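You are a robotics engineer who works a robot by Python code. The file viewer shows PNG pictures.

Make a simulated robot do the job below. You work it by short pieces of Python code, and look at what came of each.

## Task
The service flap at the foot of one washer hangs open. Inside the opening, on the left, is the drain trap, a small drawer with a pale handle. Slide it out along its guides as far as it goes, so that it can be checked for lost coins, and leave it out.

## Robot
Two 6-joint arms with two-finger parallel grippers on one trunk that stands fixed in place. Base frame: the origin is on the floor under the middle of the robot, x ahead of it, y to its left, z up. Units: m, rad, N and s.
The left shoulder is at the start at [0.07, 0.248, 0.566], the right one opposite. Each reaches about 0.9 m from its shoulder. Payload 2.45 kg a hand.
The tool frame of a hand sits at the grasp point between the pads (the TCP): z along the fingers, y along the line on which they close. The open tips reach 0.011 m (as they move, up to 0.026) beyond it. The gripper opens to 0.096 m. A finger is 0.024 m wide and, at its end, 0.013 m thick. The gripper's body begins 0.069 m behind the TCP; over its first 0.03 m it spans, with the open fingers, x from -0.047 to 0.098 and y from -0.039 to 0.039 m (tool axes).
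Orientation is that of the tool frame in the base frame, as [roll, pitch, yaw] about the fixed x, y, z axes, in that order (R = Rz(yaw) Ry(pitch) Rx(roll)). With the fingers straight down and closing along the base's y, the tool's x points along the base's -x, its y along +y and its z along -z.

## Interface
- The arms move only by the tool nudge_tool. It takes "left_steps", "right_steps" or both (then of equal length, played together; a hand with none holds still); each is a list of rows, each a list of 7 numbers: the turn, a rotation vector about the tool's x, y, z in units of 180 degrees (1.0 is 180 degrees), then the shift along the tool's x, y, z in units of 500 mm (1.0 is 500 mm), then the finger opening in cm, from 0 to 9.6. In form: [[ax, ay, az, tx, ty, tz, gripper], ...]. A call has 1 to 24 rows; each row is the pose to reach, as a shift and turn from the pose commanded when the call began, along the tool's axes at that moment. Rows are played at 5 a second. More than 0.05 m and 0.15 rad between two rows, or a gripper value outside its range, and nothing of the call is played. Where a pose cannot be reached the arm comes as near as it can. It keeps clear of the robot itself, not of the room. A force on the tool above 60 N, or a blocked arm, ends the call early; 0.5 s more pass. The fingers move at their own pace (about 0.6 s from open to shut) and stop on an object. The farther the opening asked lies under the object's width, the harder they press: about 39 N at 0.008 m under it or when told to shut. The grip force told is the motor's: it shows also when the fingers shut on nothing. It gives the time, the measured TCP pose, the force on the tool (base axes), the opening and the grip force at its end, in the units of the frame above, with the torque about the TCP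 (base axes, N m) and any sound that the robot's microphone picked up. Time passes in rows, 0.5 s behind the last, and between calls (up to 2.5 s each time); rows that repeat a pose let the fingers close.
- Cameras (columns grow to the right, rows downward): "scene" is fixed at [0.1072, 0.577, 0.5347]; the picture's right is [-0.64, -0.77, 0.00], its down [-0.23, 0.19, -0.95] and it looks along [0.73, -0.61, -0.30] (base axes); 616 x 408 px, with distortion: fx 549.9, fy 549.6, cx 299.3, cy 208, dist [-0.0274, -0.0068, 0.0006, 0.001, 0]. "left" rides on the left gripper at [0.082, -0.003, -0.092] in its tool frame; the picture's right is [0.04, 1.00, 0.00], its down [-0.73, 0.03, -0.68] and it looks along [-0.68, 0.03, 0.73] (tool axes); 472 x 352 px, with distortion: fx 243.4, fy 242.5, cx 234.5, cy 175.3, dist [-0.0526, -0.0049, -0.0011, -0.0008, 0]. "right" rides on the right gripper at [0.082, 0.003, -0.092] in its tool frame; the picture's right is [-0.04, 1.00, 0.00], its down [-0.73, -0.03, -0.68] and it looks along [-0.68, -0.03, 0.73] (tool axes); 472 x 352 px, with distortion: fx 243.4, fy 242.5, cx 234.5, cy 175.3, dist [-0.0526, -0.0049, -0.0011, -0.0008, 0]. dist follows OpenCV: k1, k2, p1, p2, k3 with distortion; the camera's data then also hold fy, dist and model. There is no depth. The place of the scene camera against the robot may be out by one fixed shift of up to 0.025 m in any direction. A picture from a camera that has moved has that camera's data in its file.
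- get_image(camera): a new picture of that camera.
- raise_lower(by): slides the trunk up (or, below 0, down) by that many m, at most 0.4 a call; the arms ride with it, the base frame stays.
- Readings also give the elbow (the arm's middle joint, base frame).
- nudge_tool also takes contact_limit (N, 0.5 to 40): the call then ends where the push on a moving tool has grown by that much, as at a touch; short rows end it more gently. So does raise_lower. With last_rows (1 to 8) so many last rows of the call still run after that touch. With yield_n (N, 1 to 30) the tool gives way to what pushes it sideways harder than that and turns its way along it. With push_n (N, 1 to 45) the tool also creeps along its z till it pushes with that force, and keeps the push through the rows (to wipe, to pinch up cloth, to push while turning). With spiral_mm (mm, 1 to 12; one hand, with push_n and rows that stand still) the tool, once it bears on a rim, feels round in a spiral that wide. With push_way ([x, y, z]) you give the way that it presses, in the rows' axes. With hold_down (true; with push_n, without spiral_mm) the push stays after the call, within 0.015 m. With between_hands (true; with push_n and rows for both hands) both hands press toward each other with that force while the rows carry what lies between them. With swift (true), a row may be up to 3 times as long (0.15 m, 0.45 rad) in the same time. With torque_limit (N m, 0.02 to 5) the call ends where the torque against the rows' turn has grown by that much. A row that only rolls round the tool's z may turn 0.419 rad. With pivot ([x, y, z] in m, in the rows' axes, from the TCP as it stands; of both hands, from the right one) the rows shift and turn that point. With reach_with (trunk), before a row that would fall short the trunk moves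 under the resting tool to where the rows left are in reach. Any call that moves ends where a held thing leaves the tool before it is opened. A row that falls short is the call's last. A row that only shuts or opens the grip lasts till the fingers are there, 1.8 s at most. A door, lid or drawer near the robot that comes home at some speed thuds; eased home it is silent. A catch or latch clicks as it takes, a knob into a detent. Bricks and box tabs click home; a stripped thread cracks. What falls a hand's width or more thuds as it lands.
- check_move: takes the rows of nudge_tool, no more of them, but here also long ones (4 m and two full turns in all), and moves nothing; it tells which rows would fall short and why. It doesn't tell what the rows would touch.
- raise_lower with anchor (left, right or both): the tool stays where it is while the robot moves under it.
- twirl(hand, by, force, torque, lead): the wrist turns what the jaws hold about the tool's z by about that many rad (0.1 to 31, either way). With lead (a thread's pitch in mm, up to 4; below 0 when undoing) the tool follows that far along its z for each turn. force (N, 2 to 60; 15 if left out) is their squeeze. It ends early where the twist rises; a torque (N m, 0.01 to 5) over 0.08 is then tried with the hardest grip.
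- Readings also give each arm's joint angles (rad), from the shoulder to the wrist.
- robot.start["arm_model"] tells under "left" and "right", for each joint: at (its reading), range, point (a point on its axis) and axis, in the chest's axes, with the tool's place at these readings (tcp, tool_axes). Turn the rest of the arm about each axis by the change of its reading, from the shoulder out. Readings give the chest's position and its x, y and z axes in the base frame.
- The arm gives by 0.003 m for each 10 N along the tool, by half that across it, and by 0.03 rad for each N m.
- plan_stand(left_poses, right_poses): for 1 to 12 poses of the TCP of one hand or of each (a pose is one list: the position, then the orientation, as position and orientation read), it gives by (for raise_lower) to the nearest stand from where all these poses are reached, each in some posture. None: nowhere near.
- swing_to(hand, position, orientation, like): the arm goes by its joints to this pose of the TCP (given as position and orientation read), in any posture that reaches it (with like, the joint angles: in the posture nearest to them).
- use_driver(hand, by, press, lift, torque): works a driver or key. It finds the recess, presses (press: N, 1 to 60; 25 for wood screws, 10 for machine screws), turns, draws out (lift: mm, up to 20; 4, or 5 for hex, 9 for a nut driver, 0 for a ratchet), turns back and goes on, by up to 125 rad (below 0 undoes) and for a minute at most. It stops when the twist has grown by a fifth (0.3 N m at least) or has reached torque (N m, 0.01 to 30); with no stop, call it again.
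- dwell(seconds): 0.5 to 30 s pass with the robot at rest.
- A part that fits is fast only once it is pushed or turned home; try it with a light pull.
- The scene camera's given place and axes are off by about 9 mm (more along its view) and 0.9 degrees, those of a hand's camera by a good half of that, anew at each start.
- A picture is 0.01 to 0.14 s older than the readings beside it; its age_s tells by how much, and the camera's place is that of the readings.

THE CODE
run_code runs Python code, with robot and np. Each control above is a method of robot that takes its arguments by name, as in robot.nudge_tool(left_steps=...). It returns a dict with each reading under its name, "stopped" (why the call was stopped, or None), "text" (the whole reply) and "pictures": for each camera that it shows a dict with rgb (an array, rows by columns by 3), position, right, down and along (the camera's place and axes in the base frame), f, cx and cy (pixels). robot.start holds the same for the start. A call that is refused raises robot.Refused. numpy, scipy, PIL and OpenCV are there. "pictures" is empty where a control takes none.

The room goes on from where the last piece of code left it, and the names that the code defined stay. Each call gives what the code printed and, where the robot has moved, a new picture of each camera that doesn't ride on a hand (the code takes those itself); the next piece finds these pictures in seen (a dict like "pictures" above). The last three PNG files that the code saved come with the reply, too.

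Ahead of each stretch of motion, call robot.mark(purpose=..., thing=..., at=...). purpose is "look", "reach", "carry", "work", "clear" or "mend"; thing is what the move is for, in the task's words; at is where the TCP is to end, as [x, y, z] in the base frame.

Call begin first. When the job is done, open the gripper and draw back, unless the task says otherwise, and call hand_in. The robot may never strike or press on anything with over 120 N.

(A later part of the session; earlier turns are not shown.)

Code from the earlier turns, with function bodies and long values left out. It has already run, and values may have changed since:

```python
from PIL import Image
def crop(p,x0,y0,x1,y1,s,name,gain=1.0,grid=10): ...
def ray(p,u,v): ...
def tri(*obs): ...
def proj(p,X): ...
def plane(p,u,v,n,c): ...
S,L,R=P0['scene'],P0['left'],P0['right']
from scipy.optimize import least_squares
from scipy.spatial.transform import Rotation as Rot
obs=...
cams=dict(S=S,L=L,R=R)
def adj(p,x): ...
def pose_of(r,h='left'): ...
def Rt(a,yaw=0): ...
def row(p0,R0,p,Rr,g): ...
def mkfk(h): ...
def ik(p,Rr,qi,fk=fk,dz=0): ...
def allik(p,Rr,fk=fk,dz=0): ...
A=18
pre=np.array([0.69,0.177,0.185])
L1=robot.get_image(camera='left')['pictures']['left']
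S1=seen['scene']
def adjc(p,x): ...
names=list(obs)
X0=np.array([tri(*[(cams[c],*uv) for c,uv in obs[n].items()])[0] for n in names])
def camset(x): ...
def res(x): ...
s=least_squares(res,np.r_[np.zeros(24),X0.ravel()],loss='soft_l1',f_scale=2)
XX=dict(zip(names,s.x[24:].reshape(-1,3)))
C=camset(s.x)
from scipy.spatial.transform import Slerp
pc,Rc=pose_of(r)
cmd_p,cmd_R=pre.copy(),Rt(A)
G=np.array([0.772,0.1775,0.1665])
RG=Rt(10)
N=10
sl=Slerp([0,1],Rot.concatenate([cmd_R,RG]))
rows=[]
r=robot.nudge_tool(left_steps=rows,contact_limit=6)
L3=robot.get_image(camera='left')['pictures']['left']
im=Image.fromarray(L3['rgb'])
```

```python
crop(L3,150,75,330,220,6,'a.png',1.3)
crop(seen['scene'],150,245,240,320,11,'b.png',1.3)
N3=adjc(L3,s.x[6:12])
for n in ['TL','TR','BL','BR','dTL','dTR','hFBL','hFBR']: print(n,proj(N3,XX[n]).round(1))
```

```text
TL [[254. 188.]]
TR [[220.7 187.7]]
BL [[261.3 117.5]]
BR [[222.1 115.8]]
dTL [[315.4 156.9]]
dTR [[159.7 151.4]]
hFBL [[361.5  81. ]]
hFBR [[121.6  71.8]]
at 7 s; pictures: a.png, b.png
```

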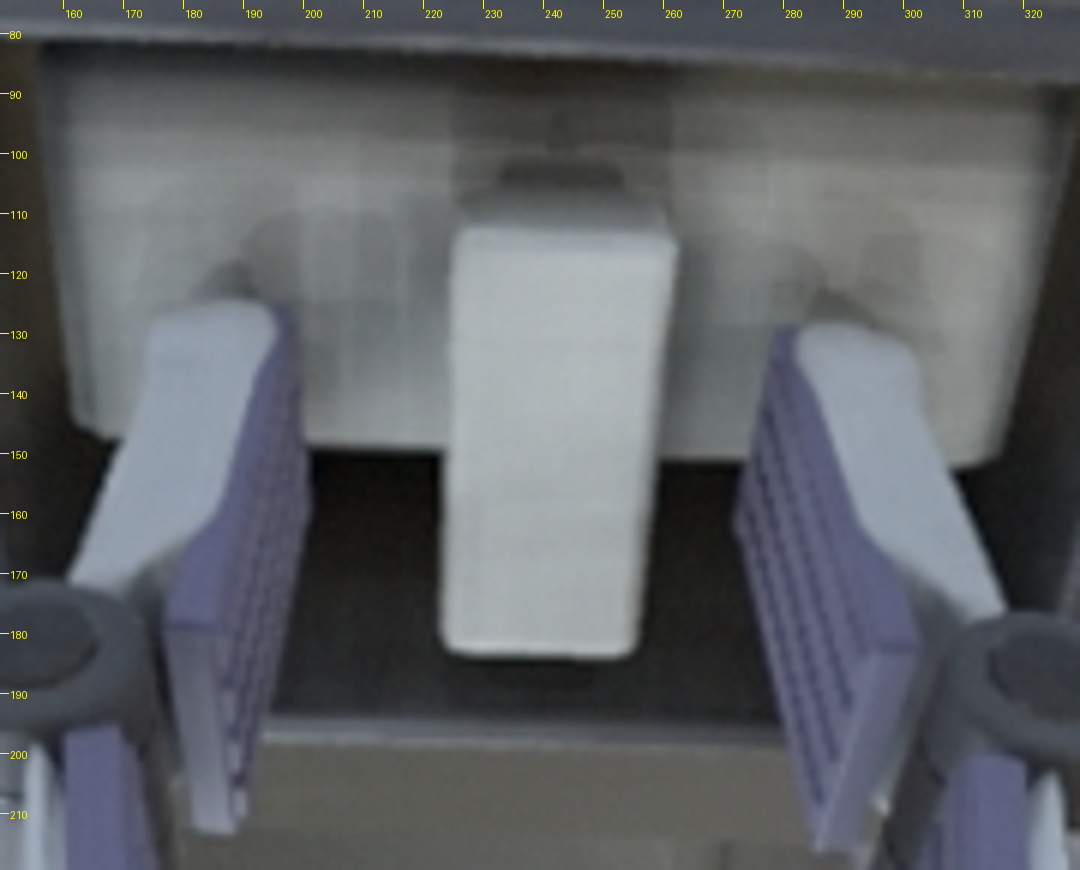

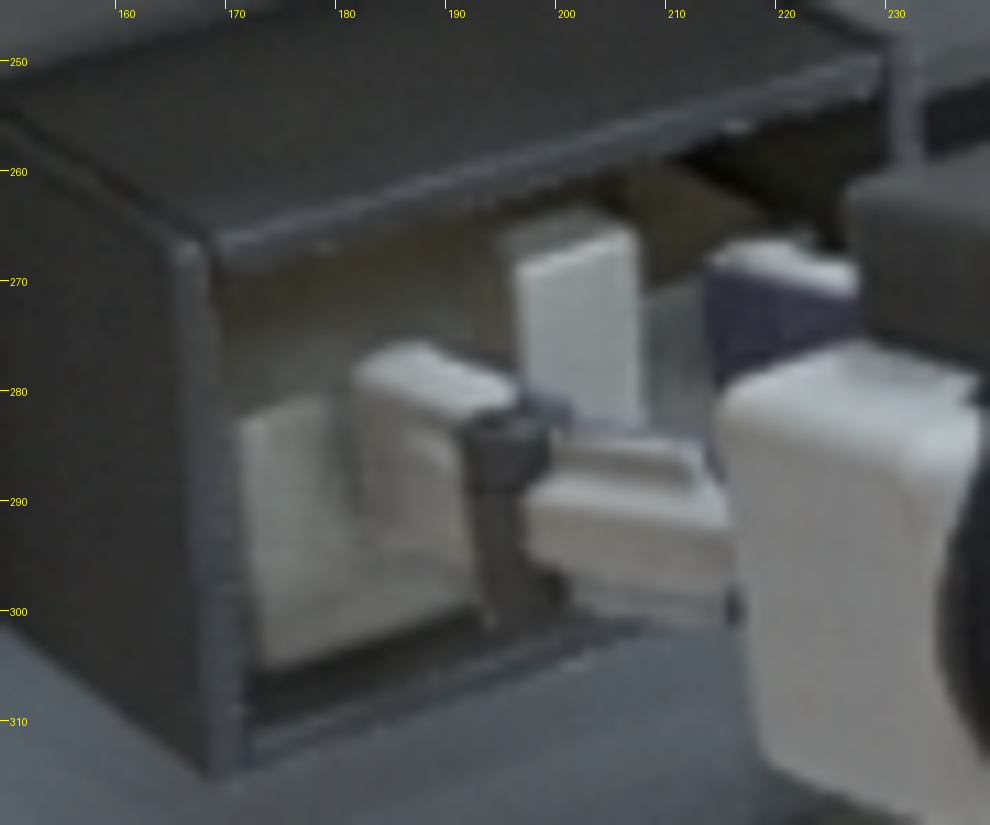

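```python
for n,uv in dict(hFBL=(361,79.5),hFBR=(127,69),TL=(255.8,184.3),TR=(222.6,183.7),BL=(262.8,113.5),BR=(225,112),dTL=(316,152.5),dTR=(161.5,147.5)).items(): obs[n]['N']=uv
obs.pop('labL',None)
obs['tipR']=dict(S=(213.5,268.3),N=(201.3,159))
cams['N']=L3
names=list(obs)
X0=np.array([tri(*[(cams[c],*uv) for c,uv in obs[n].items()])[0] for n in names])
def camset(x): return dict(S=adj(S,x[:6]),L=adj(adjc(L,x[6:12]),x[18:24]),R=adjc(R,x[12:18]),M=adjc(L1,x[6:12]),N=adjc(L3,x[6:12]))
s=least_squares(res,np.r_[np.zeros(24),X0.ravel()],loss='soft_l1',f_scale=2)
print(s.cost,s.x[:24].reshape(4,6).round(4))
XX=dict(zip(names,s.x[24:].reshape(-1,3)));C=camset(s.x)
for n in names:print(n,XX[n].round(4),{c:(proj(C[c],XX[n])[0]-uv).round(1).tolist() for c,uv in obs[n].items()})
pc,Rc=pose_of(r)
from scipy.optimize import brentq
def pair(p,a,b,w):
    o,d1=ray(p,*a);_,d2=ray(p,*b);zz=Rc.apply([-0.68,0,0.73])
    d1=d1/(d1@zz);d2=d2/(d2@zz);k=w/np.linalg.norm(d1-d2);return o+k*(d1+d2)/2
for a,b in(((198,125.5),(278.5,128.8)),((201.3,159),(271.7,161.5))):
    X=pair(C['N'],a,b,0.0441);print(X.round(4),Rc.inv().apply(X-pc).round(4))
```

```text
28.13115505386783 [[-0.0084 -0.0038 -0.0095  0.0019 -0.0022 -0.0107]
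 [-0.0016 -0.0009 -0.0024  0.0034  0.0086  0.0032]
 [ 0.0019  0.0027 -0.0077 -0.0018  0.0085 -0.0023]
 [ 0.0005  0.0003  0.0005 -0.0008 -0.0032  0.0022]]
hFTL [0.7939 0.2402 0.1999] {'S': [0.1, 2.3], 'R': [0.4, 0.3], 'L': [0.2, 0.5], 'M': [-0.6, 0.2]}
hFBL [0.7955 0.2409 0.1209] {'S': [0.2, -0.1], 'R': [0.0, -0.4], 'L': [0.3, 0.2], 'M': [-0.0, 0.5], 'N': [0.0, -0.3]}
hBTL [0.8684 0.2412 0.2002] {'S': [0.2, 0.3], 'R': [0.1, 0.1], 'L': [0.1, 0.3]}
hFTR [0.7937 0.1207 0.1995] {'S': [0.2, 0.7], 'R': [0.5, 0.8], 'M': [-0.2, -0.0]}
hFBR [0.7954 0.122  0.1205] {'S': [0.4, -0.5], 'R': [-0.1, 0.2], 'M': [1.2, -0.2], 'N': [-0.4, 0.0]}
TL [0.7917 0.1911 0.1856] {'S': [-0.3, -0.4], 'R': [0.4, -0.3], 'M': [0.0, -0.4], 'N': [-0.2, 0.1]}
TR [0.792  0.1705 0.186 ] {'S': [0.3, -1.2], 'R': [-0.1, -0.3], 'M': [0.4, -0.6], 'N': [-0.1, 0.1]}
BL [0.7913 0.191  0.14  ] {'S': [0.3, 0.1], 'R': [-0.5, 0.4], 'M': [0.4, -0.2], 'N': [-0.0, 0.2]}
BR [0.7921 0.171  0.1401] {'S': [0.3, 0.1], 'R': [0.4, 0.7], 'M': [0.4, -0.4], 'N': [-0.3, 0.1]}
dTL [0.8045 0.2299 0.1689] {'S': [-1.0, 0.2], 'R': [0.3, -0.3], 'M': [-0.4, -0.5], 'N': [-0.2, 0.4]}
dTR [0.806  0.1315 0.1689] {'S': [0.5, -0.5], 'R': [-1.6, -0.4], 'M': [0.5, -0.3], 'N': [0.2, 0.3]}
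flapR [ 0.7871 -0.3114  0.0322] {'S': [-0.2, -0.0], 'R': [-0.1, -0.1]}
flapL [0.7781 0.3834 0.0421] {'S': [-0.6, -0.4], 'R': [-0.2, -0.6], 'L': [-0.5, -0.4]}
tipR [0.7995 0.1568 0.1728] {'S': [-0.6, 0.3], 'N': [-0.2, 0.1]}
[0.7926 0.1787 0.1484] [0.0131 0.0008 0.0247]
[0.7998 0.179  0.1732] [-0.0125  0.0011  0.0274]
at 7 s; pictures: none, as the robot has not moved
```

```python
G2=G+[0.0045,0.002,0]
robot.mark(purpose='reach',thing='drain trap handle',at=G2.tolist())
rows=[row(G,RG,G+(G2-G)*.6,RG,3.8),row(G,RG,G2,RG,3.0),row(G,RG,G2,RG,0),row(G,RG,G2,RG,0),row(G,RG,G2,RG,0)]
r=robot.nudge_tool(left_steps=rows)
print(r['text'])
L4=robot.get_image(camera='left')['pictures']['left']
im=Image.fromarray(L4['rgb']); im.resize((im.width*2,im.height*2),Image.LANCZOS).save('a.png')
crop(seen['scene'],150,245,240,320,11,'b.png',1.3)
```

```text
t: 8.5
left_position: [0.7742, 0.1788, 0.1658]
left_orientation: [3.136, 1.396, 3.136]
left_contact_force: [-9.0, 2.9, 3.5]
left_mean force: [-8.05, 0.6, 2.75]
left_wrist_torque: [0.17, -0.12, 0.26]
left_finger_gap: 0.0201
left_finger_force: 37.8
left_joint angles: [1.438, -0.126, 0.0, 1.087, 0.145, 1.054, -0.068]
left_elbow: [0.4348, 0.1991, 0.4861]
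right_position: [0.6234, -0.1068, 0.4037]
right_orientation: [-3.141, -0.003, 3.141]
right_contact_force: [0.6, -0.1, 0.1]
right_mean force: [0.28, -0.08, 0.07]
right_wrist_torque: [-0.04, 0.01, 0.01]
right_finger_gap: 0.0959
right_finger_force: 0.0
right_joint angles: [2.297, -0.309, 0.0, 1.381, 0.257, -0.908, 0.075]
right_elbow: [0.3576, -0.1342, 0.7812]
left joints allow a turn about the tool's z of: [2.793, -2.967]
trunk travel left (down, up): [-0.05, 0.79]
chest position: [0.0022, 0.0001, 0.5654]
chest axes: [[1.0, 0.0001, -0.0041], [-0.0001, 1.0, -0.0003], [0.0041, 0.0003, 1.0]]
at 9 s; pictures: scene, a.png, b.png
```

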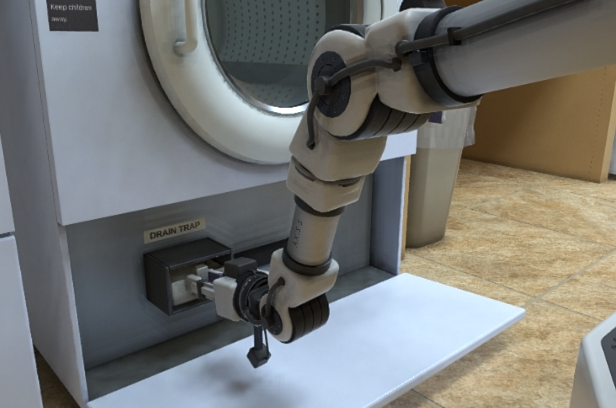

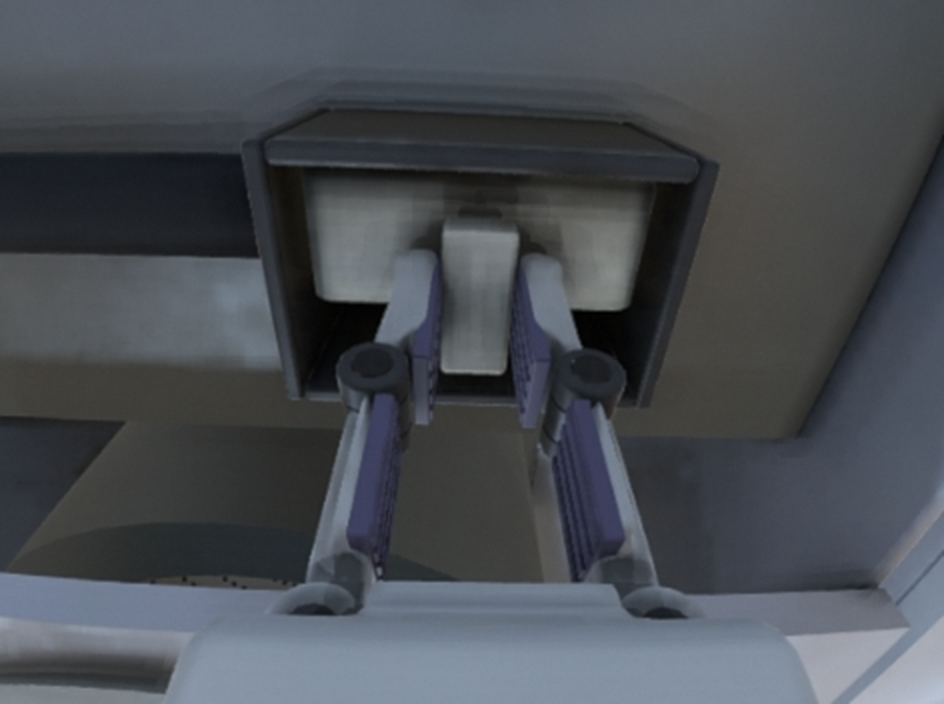

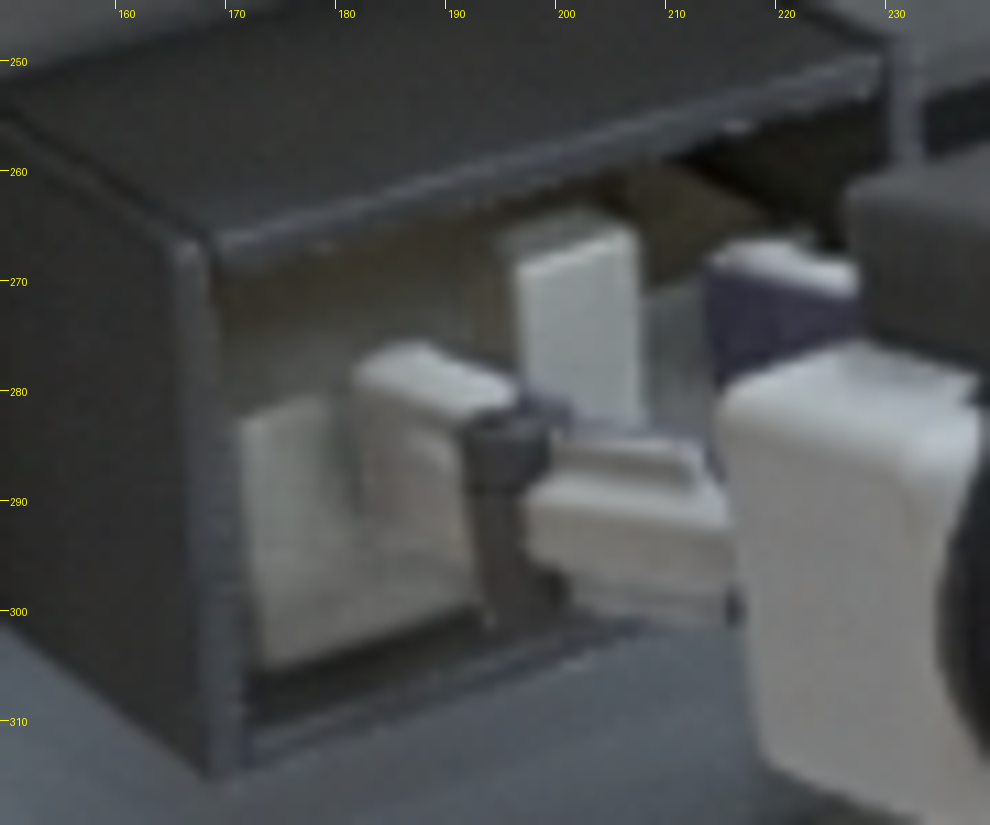

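```python
D=np.array([-1,-0.012,0.]);D/=np.linalg.norm(D)
robot.mark(purpose='work',thing='drain trap',at=(G2+D*0.045).tolist())
rows=[row(G2,RG,G2+D*0.005*i,RG,0) for i in range(1,10)]
r=robot.nudge_tool(left_steps=rows,contact_limit=22)
print(r['text'])
def look():
    global LL,SS
    LL=robot.get_image(camera='left')['pictures']['left'];SS=robot.get_image(camera='scene')['pictures']['scene']
    im=Image.fromarray(LL['rgb']); im.resize((im.width*2,im.height*2),Image.LANCZOS).save('a.png')
    crop(SS,135,230,285,350,7,'b.png',1.3)
look()
```

```text
t: 10.7
left_position: [0.7316, 0.18, 0.1657]
left_orientation: [3.137, 1.394, 3.14]
left_contact_force: [2.3, 2.2, 0.2]
left_wrist_torque: [0.13, -0.05, 0.37]
left_finger_gap: 0.0201
left_finger_force: 38.0
left_joint angles: [1.487, -0.141, 0.0, 1.292, 0.152, 1.206, -0.044]
left_elbow: [0.4395, 0.1964, 0.5051]
right_position: [0.6232, -0.1057, 0.4026]
right_orientation: [-3.141, -0.003, 3.141]
right_contact_force: [0.6, -0.6, -0.3]
right_wrist_torque: [0.02, -0.02, 0.02]
right_finger_gap: 0.0959
right_finger_force: 0.0
right_joint angles: [2.3, -0.311, 0.0, 1.382, 0.258, -0.908, 0.075]
right_elbow: [0.3611, -0.1335, 0.7808]
left joints allow a turn about the tool's z of: [2.967, -2.967]
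trunk travel left (down, up): [-0.05, 0.79]
chest position: [0.0029, 0.0002, 0.5653]
chest axes: [[1.0, 0.0, -0.0054], [-0.0001, 1.0, -0.0005], [0.0054, 0.0005, 1.0]]
at 11 s; pictures: scene, a.png, b.png
```

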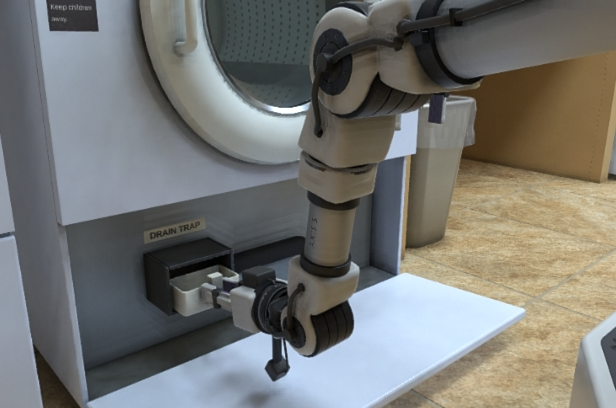

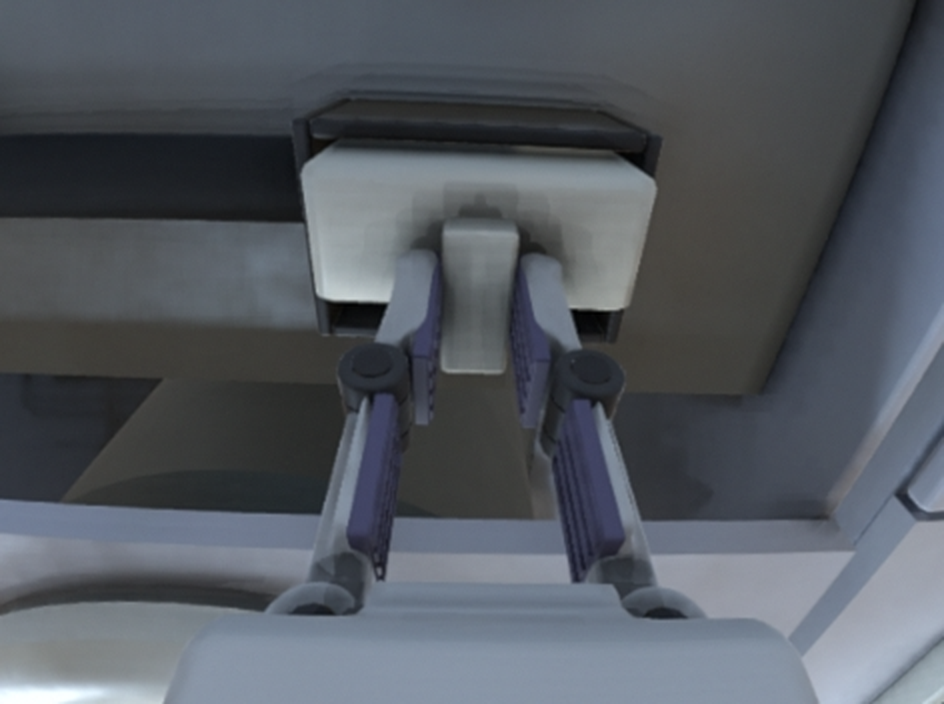

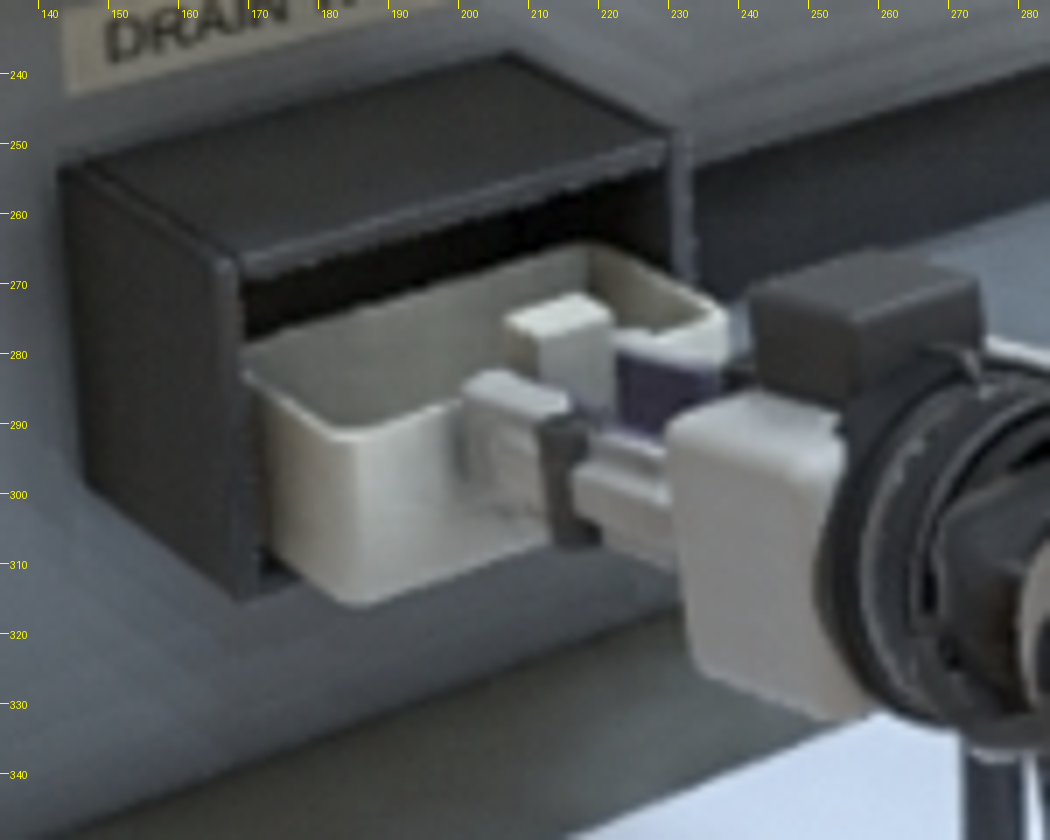

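```python
for uv in((219,264.5),(238,274.5),(184,292),(195,271),(171,279)): print(uv,plane(C['S'],*uv,[0,0,1],0.169))
```

```text
(219, 264.5) [0.8149 0.1358 0.169 ]
(238, 274.5) [0.7619 0.1347 0.169 ]
(184, 292) [0.7622 0.2296 0.169 ]
(195, 271) [0.8177 0.1789 0.169 ]
(171, 279) [0.8153 0.2225 0.169 ]
at 11 s; pictures: none, as the robot has not moved
```

```python
G3=G2+D*0.045
robot.mark(purpose='work',thing='drain trap',at=(G3+D*0.02).tolist())
rows=[row(G3,RG,G3+D*0.0025*i,RG,0) for i in range(1,9)]
r=robot.nudge_tool(left_steps=rows,contact_limit=10)
print(r['stopped']);print(r['text'])
look()
```

```text
None
t: 12.6
left_position: [0.712, 0.1796, 0.1657]
left_orientation: [3.136, 1.393, 3.139]
left_contact_force: [2.5, 3.1, -0.8]
left_wrist_torque: [-0.15, 0.07, -0.34]
left_finger_gap: 0.0201
left_finger_force: 38.1
left_joint angles: [1.503, -0.148, 0.0, 1.377, 0.157, 1.274, -0.031]
left_elbow: [0.4402, 0.1974, 0.5099]
right_position: [0.6232, -0.1055, 0.4026]
right_orientation: [-3.141, -0.003, 3.141]
right_contact_force: [-0.2, -0.9, 0.2]
right_wrist_torque: [-0.03, 0.01, 0.02]
right_finger_gap: 0.0959
right_finger_force: 0.1
right_joint angles: [2.299, -0.311, 0.0, 1.381, 0.258, -0.908, 0.075]
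right_elbow: [0.3611, -0.1335, 0.7808]
left joints allow a turn about the tool's z of: [2.967, -2.967]
trunk travel left (down, up): [-0.05, 0.79]
chest position: [0.0028, 0.0002, 0.5653]
chest axes: [[1.0, 0.0001, -0.0052], [-0.0001, 1.0, -0.0005], [0.0052, 0.0005, 1.0]]
at 13 s; pictures: scene, a.png, b.png
```

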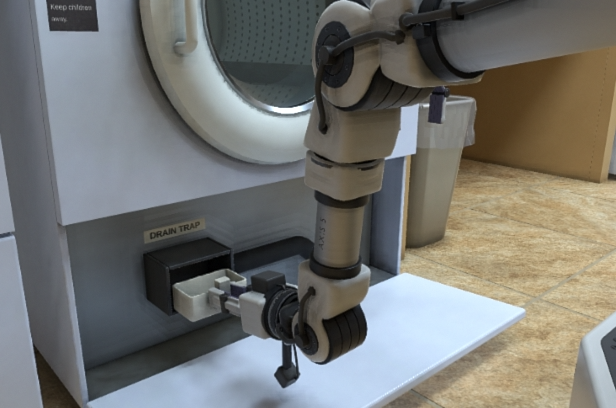

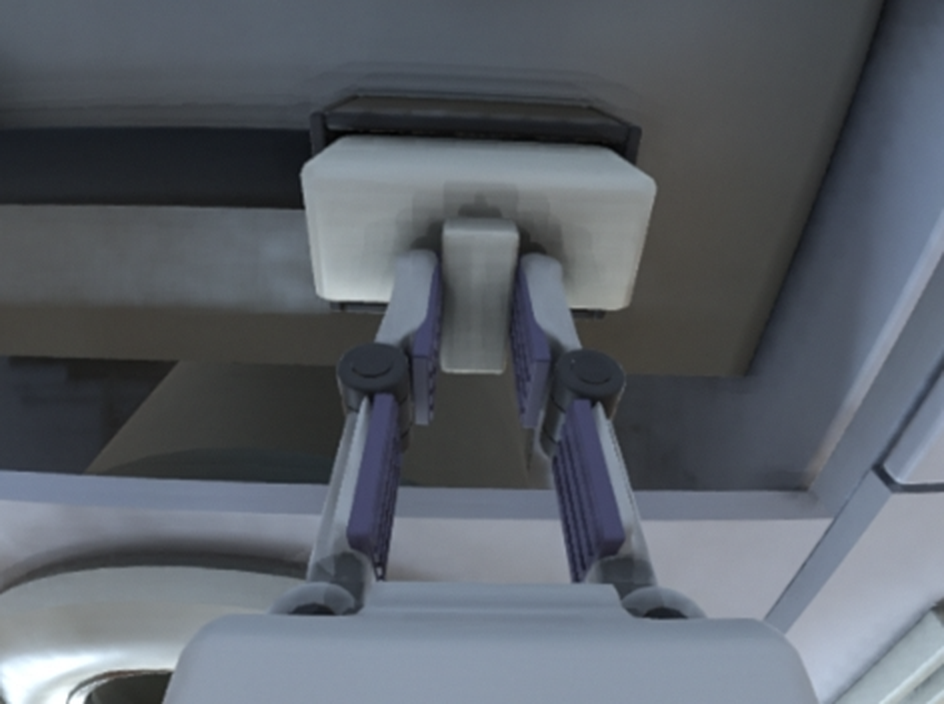

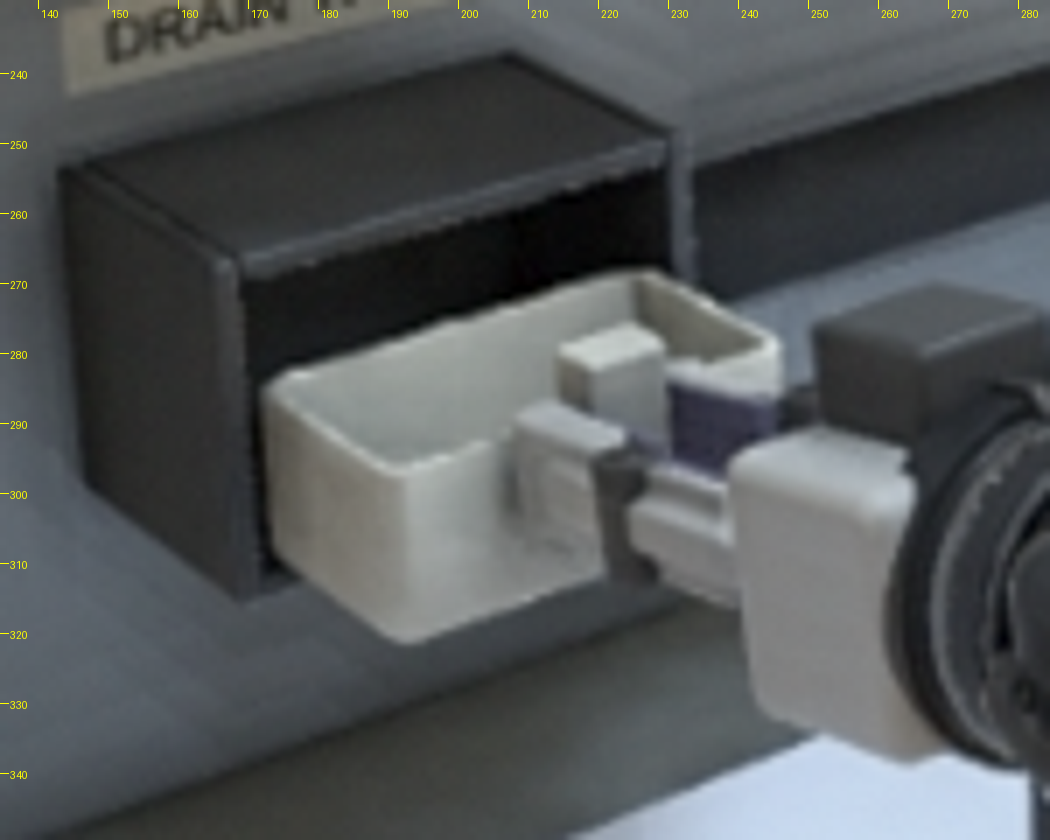

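```python
G4=G3+D*0.02
D2=np.array([-1,0.0,0.])
robot.mark(purpose='work',thing='drain trap',at=(G4+D2*0.03).tolist())
rows=[row(G4,RG,G4+D2*0.003*i,RG,0) for i in range(1,11)]
r=robot.nudge_tool(left_steps=rows,contact_limit=10)
print(r['stopped']);print(r['text'])
look()
```

```text
stopped in row 10 (left hand): the force on the tool changed by as much as was asked; the commanded pose now lies on the row's line, as far along as the tool got
t: 15.3
left_position: [0.6892, 0.1806, 0.1649]
left_orientation: [3.138, 1.392, 3.141]
left_contact_force: [2.7, 1.4, 0.6]
left_wrist_torque: [0.03, 0.44, 0.02]
left_finger_gap: 0.0201
left_finger_force: 38.2
left_joint angles: [1.517, -0.157, 0.0, 1.466, 0.162, 1.347, -0.017]
left_elbow: [0.4373, 0.1889, 0.5158]
right_position: [0.6231, -0.1055, 0.4026]
right_orientation: [-3.141, -0.003, 3.141]
right_contact_force: [0.1, 0.7, 0.7]
right_wrist_torque: [0.01, 0.01, 0.02]
right_finger_gap: 0.0959
right_finger_force: 0.0
right_joint angles: [2.299, -0.311, 0.0, 1.381, 0.258, -0.908, 0.075]
right_elbow: [0.3611, -0.1335, 0.7808]
left joints allow a turn about the tool's z of: [2.967, -2.967]
trunk travel left (down, up): [-0.05, 0.79]
chest position: [0.0027, 0.0001, 0.5654]
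chest axes: [[1.0, 0.0, -0.0051], [0.0, 1.0, -0.0005], [0.0051, 0.0005, 1.0]]
stopped in row 10 (left hand): the force on the tool changed by as much as was asked; the commanded pose now lies on the row's line, as far along as the tool got
at 15 s; pictures: scene, a.png, b.png
```

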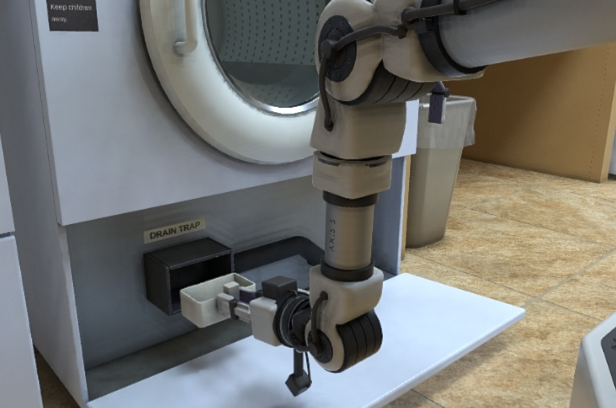

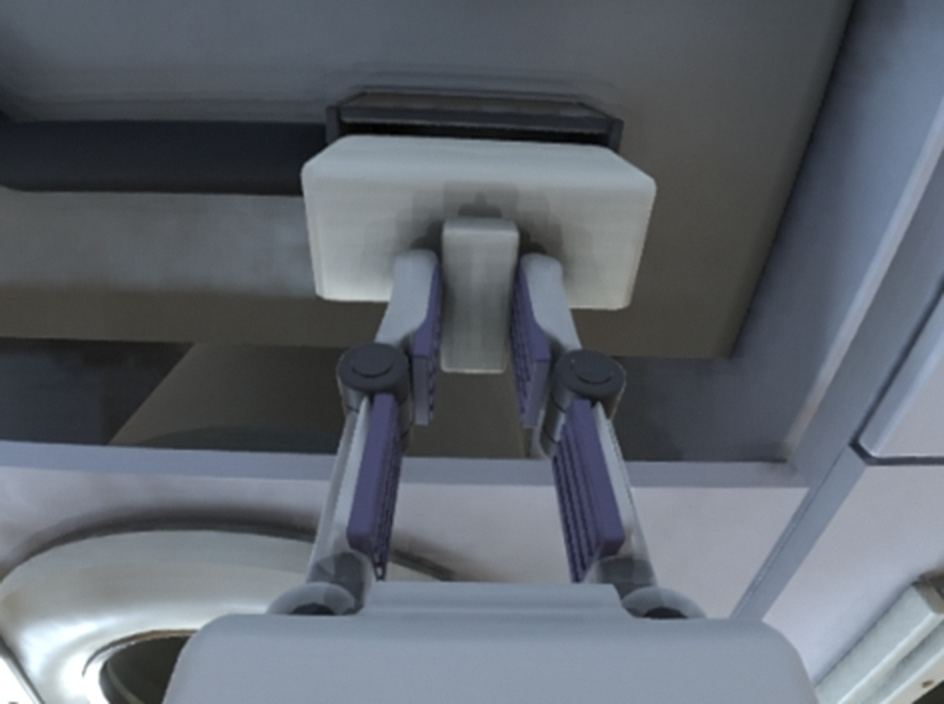

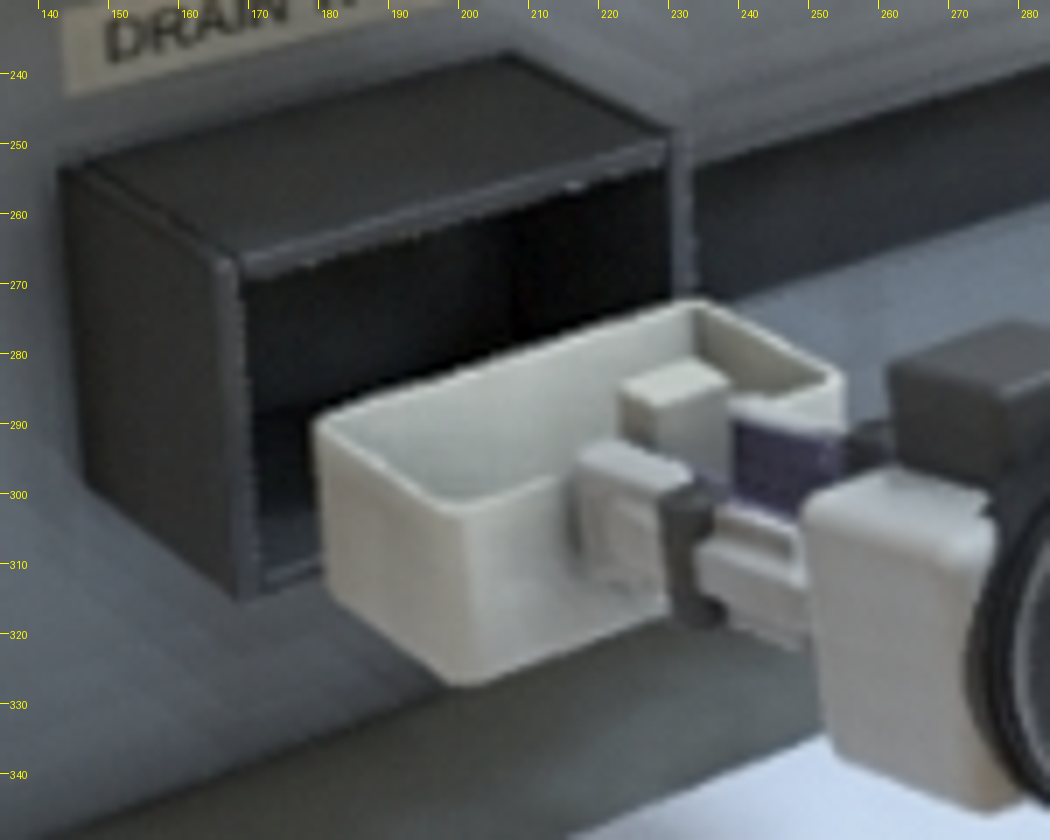

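```python
robot.mark(purpose='work',thing='drain trap',at=[0.688,0.1806,0.165])
Z=np.zeros(3)
rows=[row(Z,RG,D2*0.002*i,RG,0) for i in range(1,7)]
r=robot.nudge_tool(left_steps=rows,contact_limit=18)
print(r['stopped']);print(r['text'])
look()
```

```text
stopped in row 5 (left hand): the force on the tool changed by as much as was asked; the commanded pose now lies on the row's line, as far along as the tool got
t: 16.8
left_position: [0.689, 0.1806, 0.1649]
left_orientation: [3.138, 1.392, 3.141]
left_contact_force: [2.4, 2.2, -0.4]
left_wrist_torque: [-0.12, 0.06, -0.33]
left_finger_gap: 0.0201
left_finger_force: 38.4
left_joint angles: [1.517, -0.157, 0.0, 1.466, 0.162, 1.347, -0.017]
left_elbow: [0.4373, 0.1889, 0.5158]
right_position: [0.6228, -0.1053, 0.4026]
right_orientation: [-3.141, -0.003, 3.141]
right_contact_force: [-0.4, -0.6, 0.3]
right_wrist_torque: [0.01, 0.0, 0.03]
right_finger_gap: 0.0959
right_finger_force: 0.0
right_joint angles: [2.3, -0.311, 0.0, 1.382, 0.26, -0.908, 0.073]
right_elbow: [0.3539, -0.1339, 0.7815]
left joints allow a turn about the tool's z of: [2.967, -2.967]
trunk travel left (down, up): [-0.05, 0.79]
chest position: [0.0026, 0.0002, 0.5654]
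chest axes: [[1.0, 0.0002, -0.0052], [-0.0002, 1.0, -0.0005], [0.0052, 0.0005, 1.0]]
stopped in row 5 (left hand): the force on the tool changed by as much as was asked; the commanded pose now lies on the row's line, as far along as the tool got
at 17 s; pictures: scene, a.png, b.png
```

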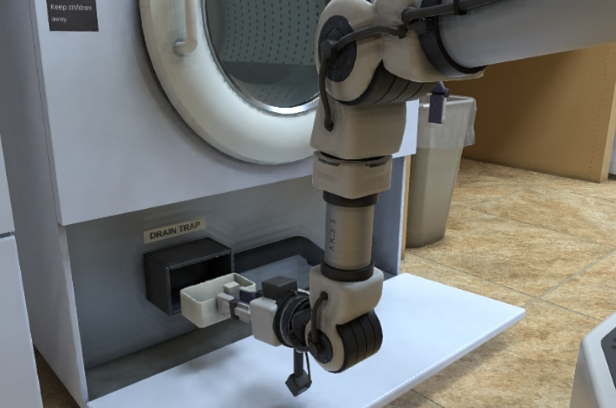

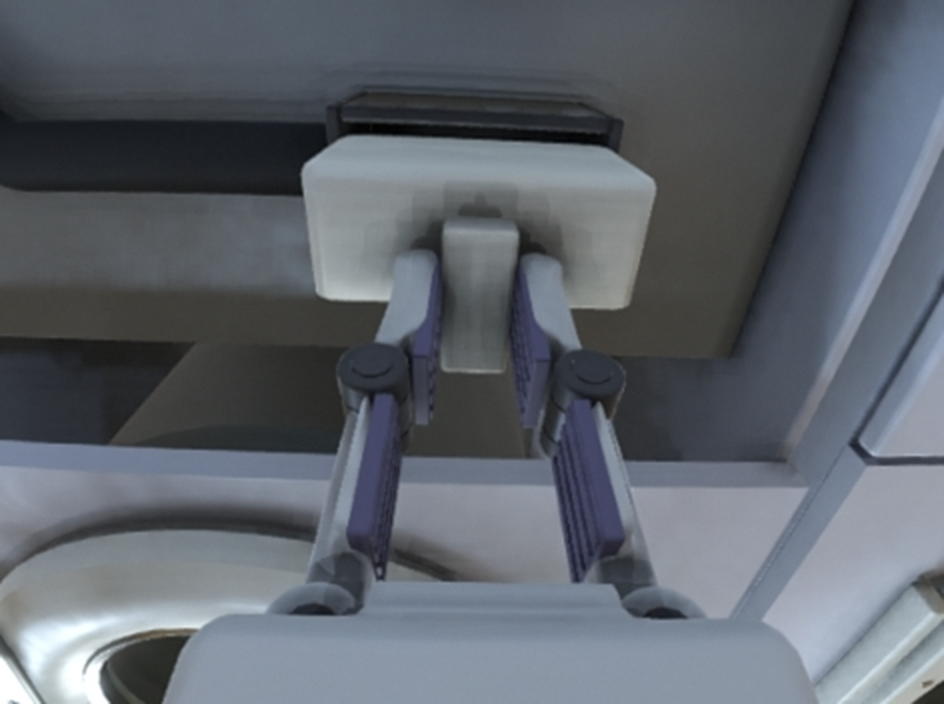

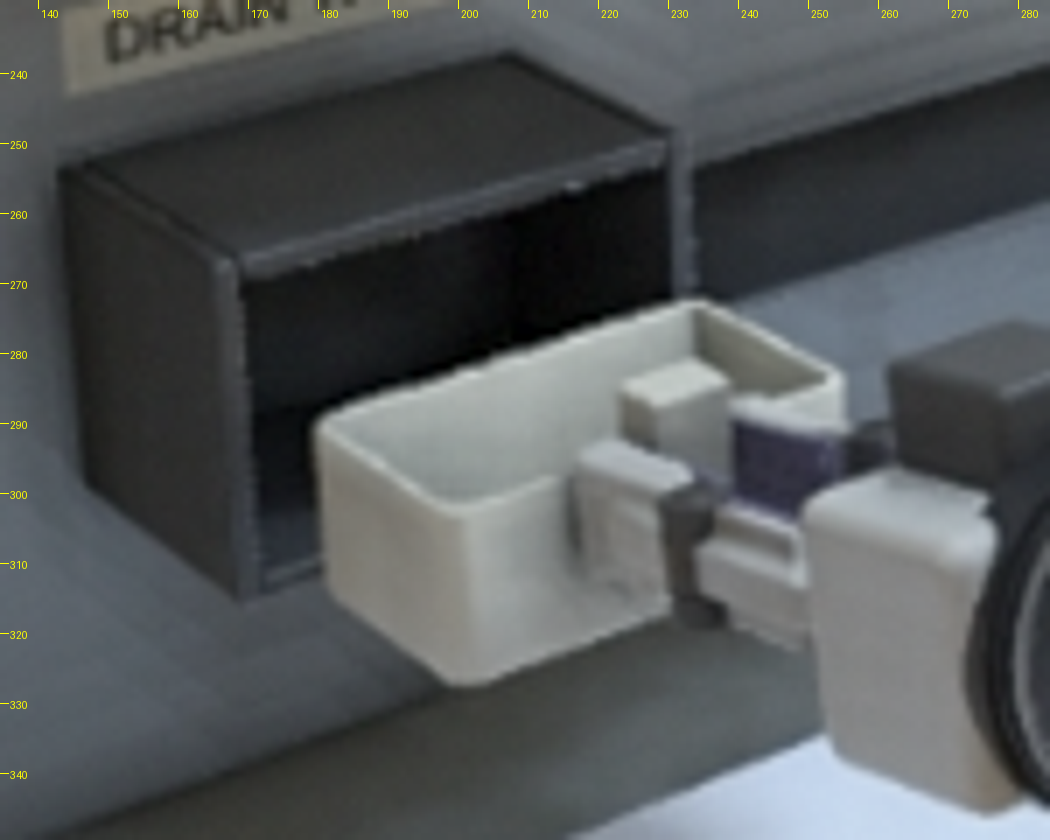

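```python
pc,_=pose_of(r)
st=[(0.001,0,10,3.0),(0.002,0,10,4.0),(0.004,0,10,5.0),(0.015,0.002,10,6.5),(0.035,0.01,13,8),(0.058,0.025,17,9.6),(0.078,0.042,21,9.6),(0.09,0.055,24,9.6),(0.095,0.06,25,9.6)]
rows=[row(Z,RG,[-b,0,u],Rt(a),g) for b,u,a,g in st]
ck=robot.check_move(left_steps=rows)['text'];print(ck)
if 'fall short' not in ck or 'no row' in ck.lower():
    robot.mark(purpose='clear',thing='drain trap',at=(pc+[-0.095,0,0.06]).tolist())
    r=robot.nudge_tool(left_steps=rows)
    print(r['stopped']);print(r['text'])
    look()
```

```text
every row is in reach
None
t: 18.9
left_position: [0.5946, 0.178, 0.2266]
left_orientation: [3.138, 1.131, 3.133]
left_contact_force: [0.0, 0.5, 0.6]
left_wrist_torque: [0.01, -0.02, 0.02]
left_finger_gap: 0.0957
left_finger_force: 0.0
left_joint angles: [1.826, -0.257, 0.0, 2.009, 0.202, 1.309, 0.11]
left_elbow: [0.4323, 0.1516, 0.6296]
right_position: [0.6231, -0.1058, 0.4027]
right_orientation: [-3.141, -0.003, 3.141]
right_contact_force: [-0.1, 0.2, -0.4]
right_wrist_torque: [0.02, 0.01, -0.04]
right_finger_gap: 0.0959
right_finger_force: 0.0
right_joint angles: [2.297, -0.311, 0.0, 1.379, 0.258, -0.909, 0.075]
right_elbow: [0.3589, -0.1378, 0.7811]
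left joints allow a turn about the tool's z of: [2.967, -2.793]
trunk travel left (down, up): [-0.05, 0.79]
chest position: [0.0023, 0.0, 0.5654]
chest axes: [[1.0, 0.0, -0.0042], [0.0, 1.0, -0.0002], [0.0042, 0.0002, 1.0]]
at 19 s; pictures: scene, a.png, b.png
```

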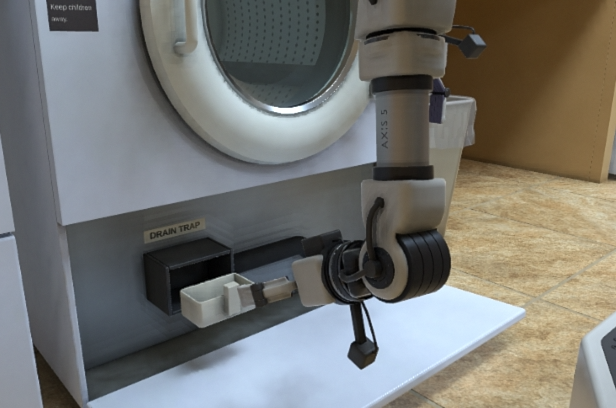

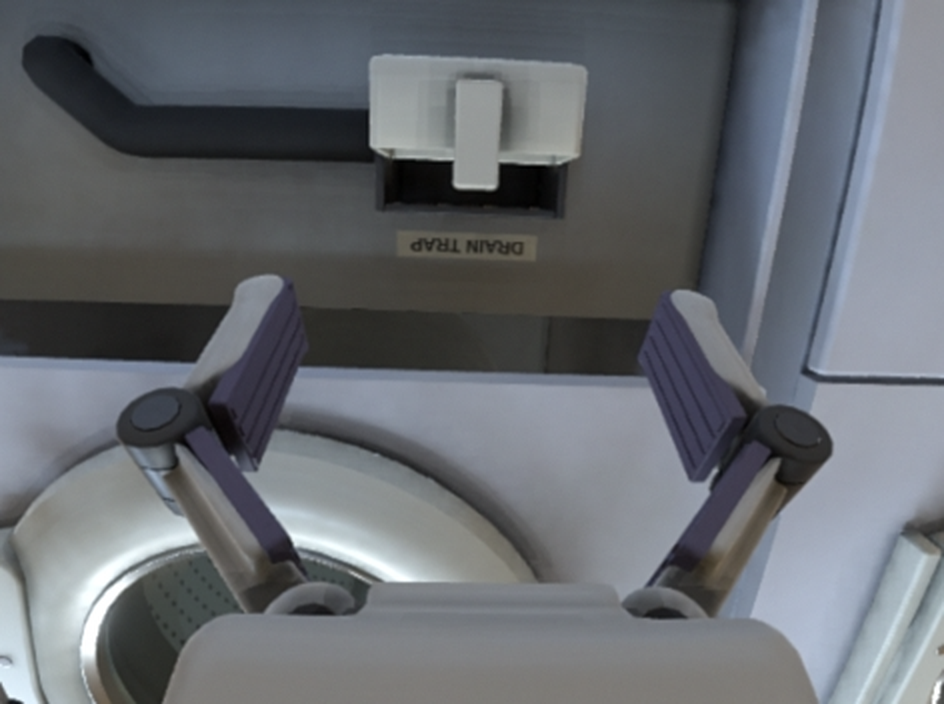

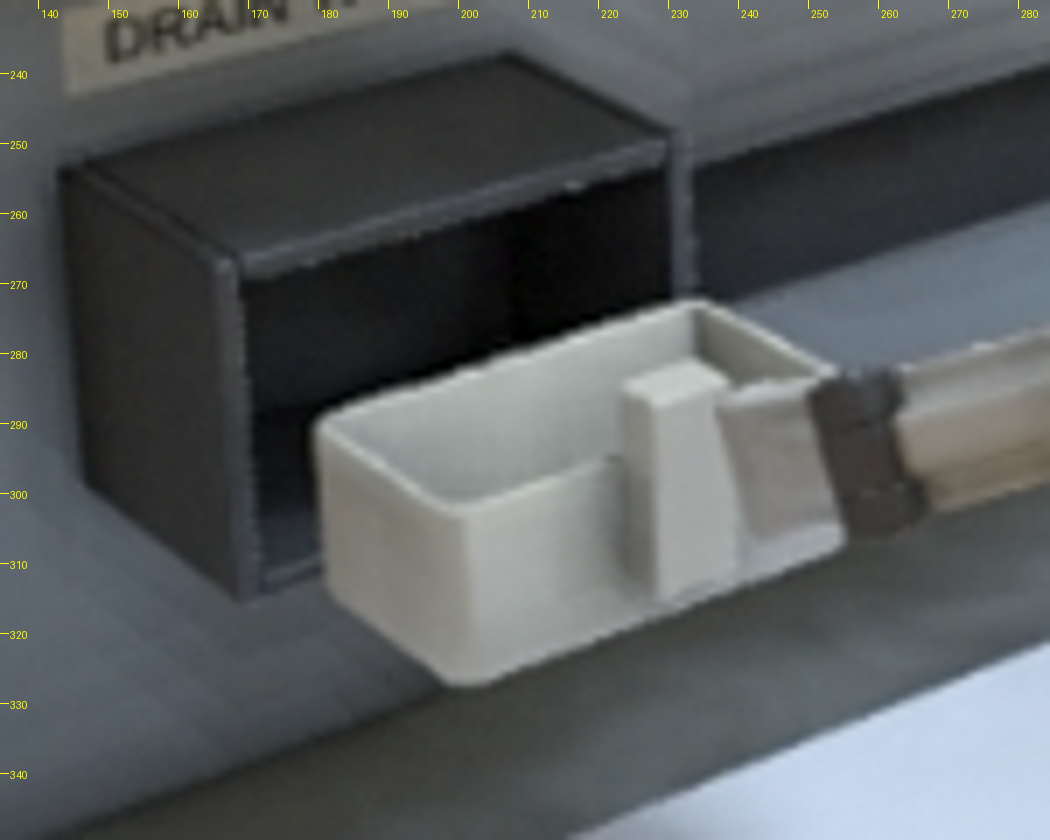

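Request:
hand_in()

```text
Handed in.
```

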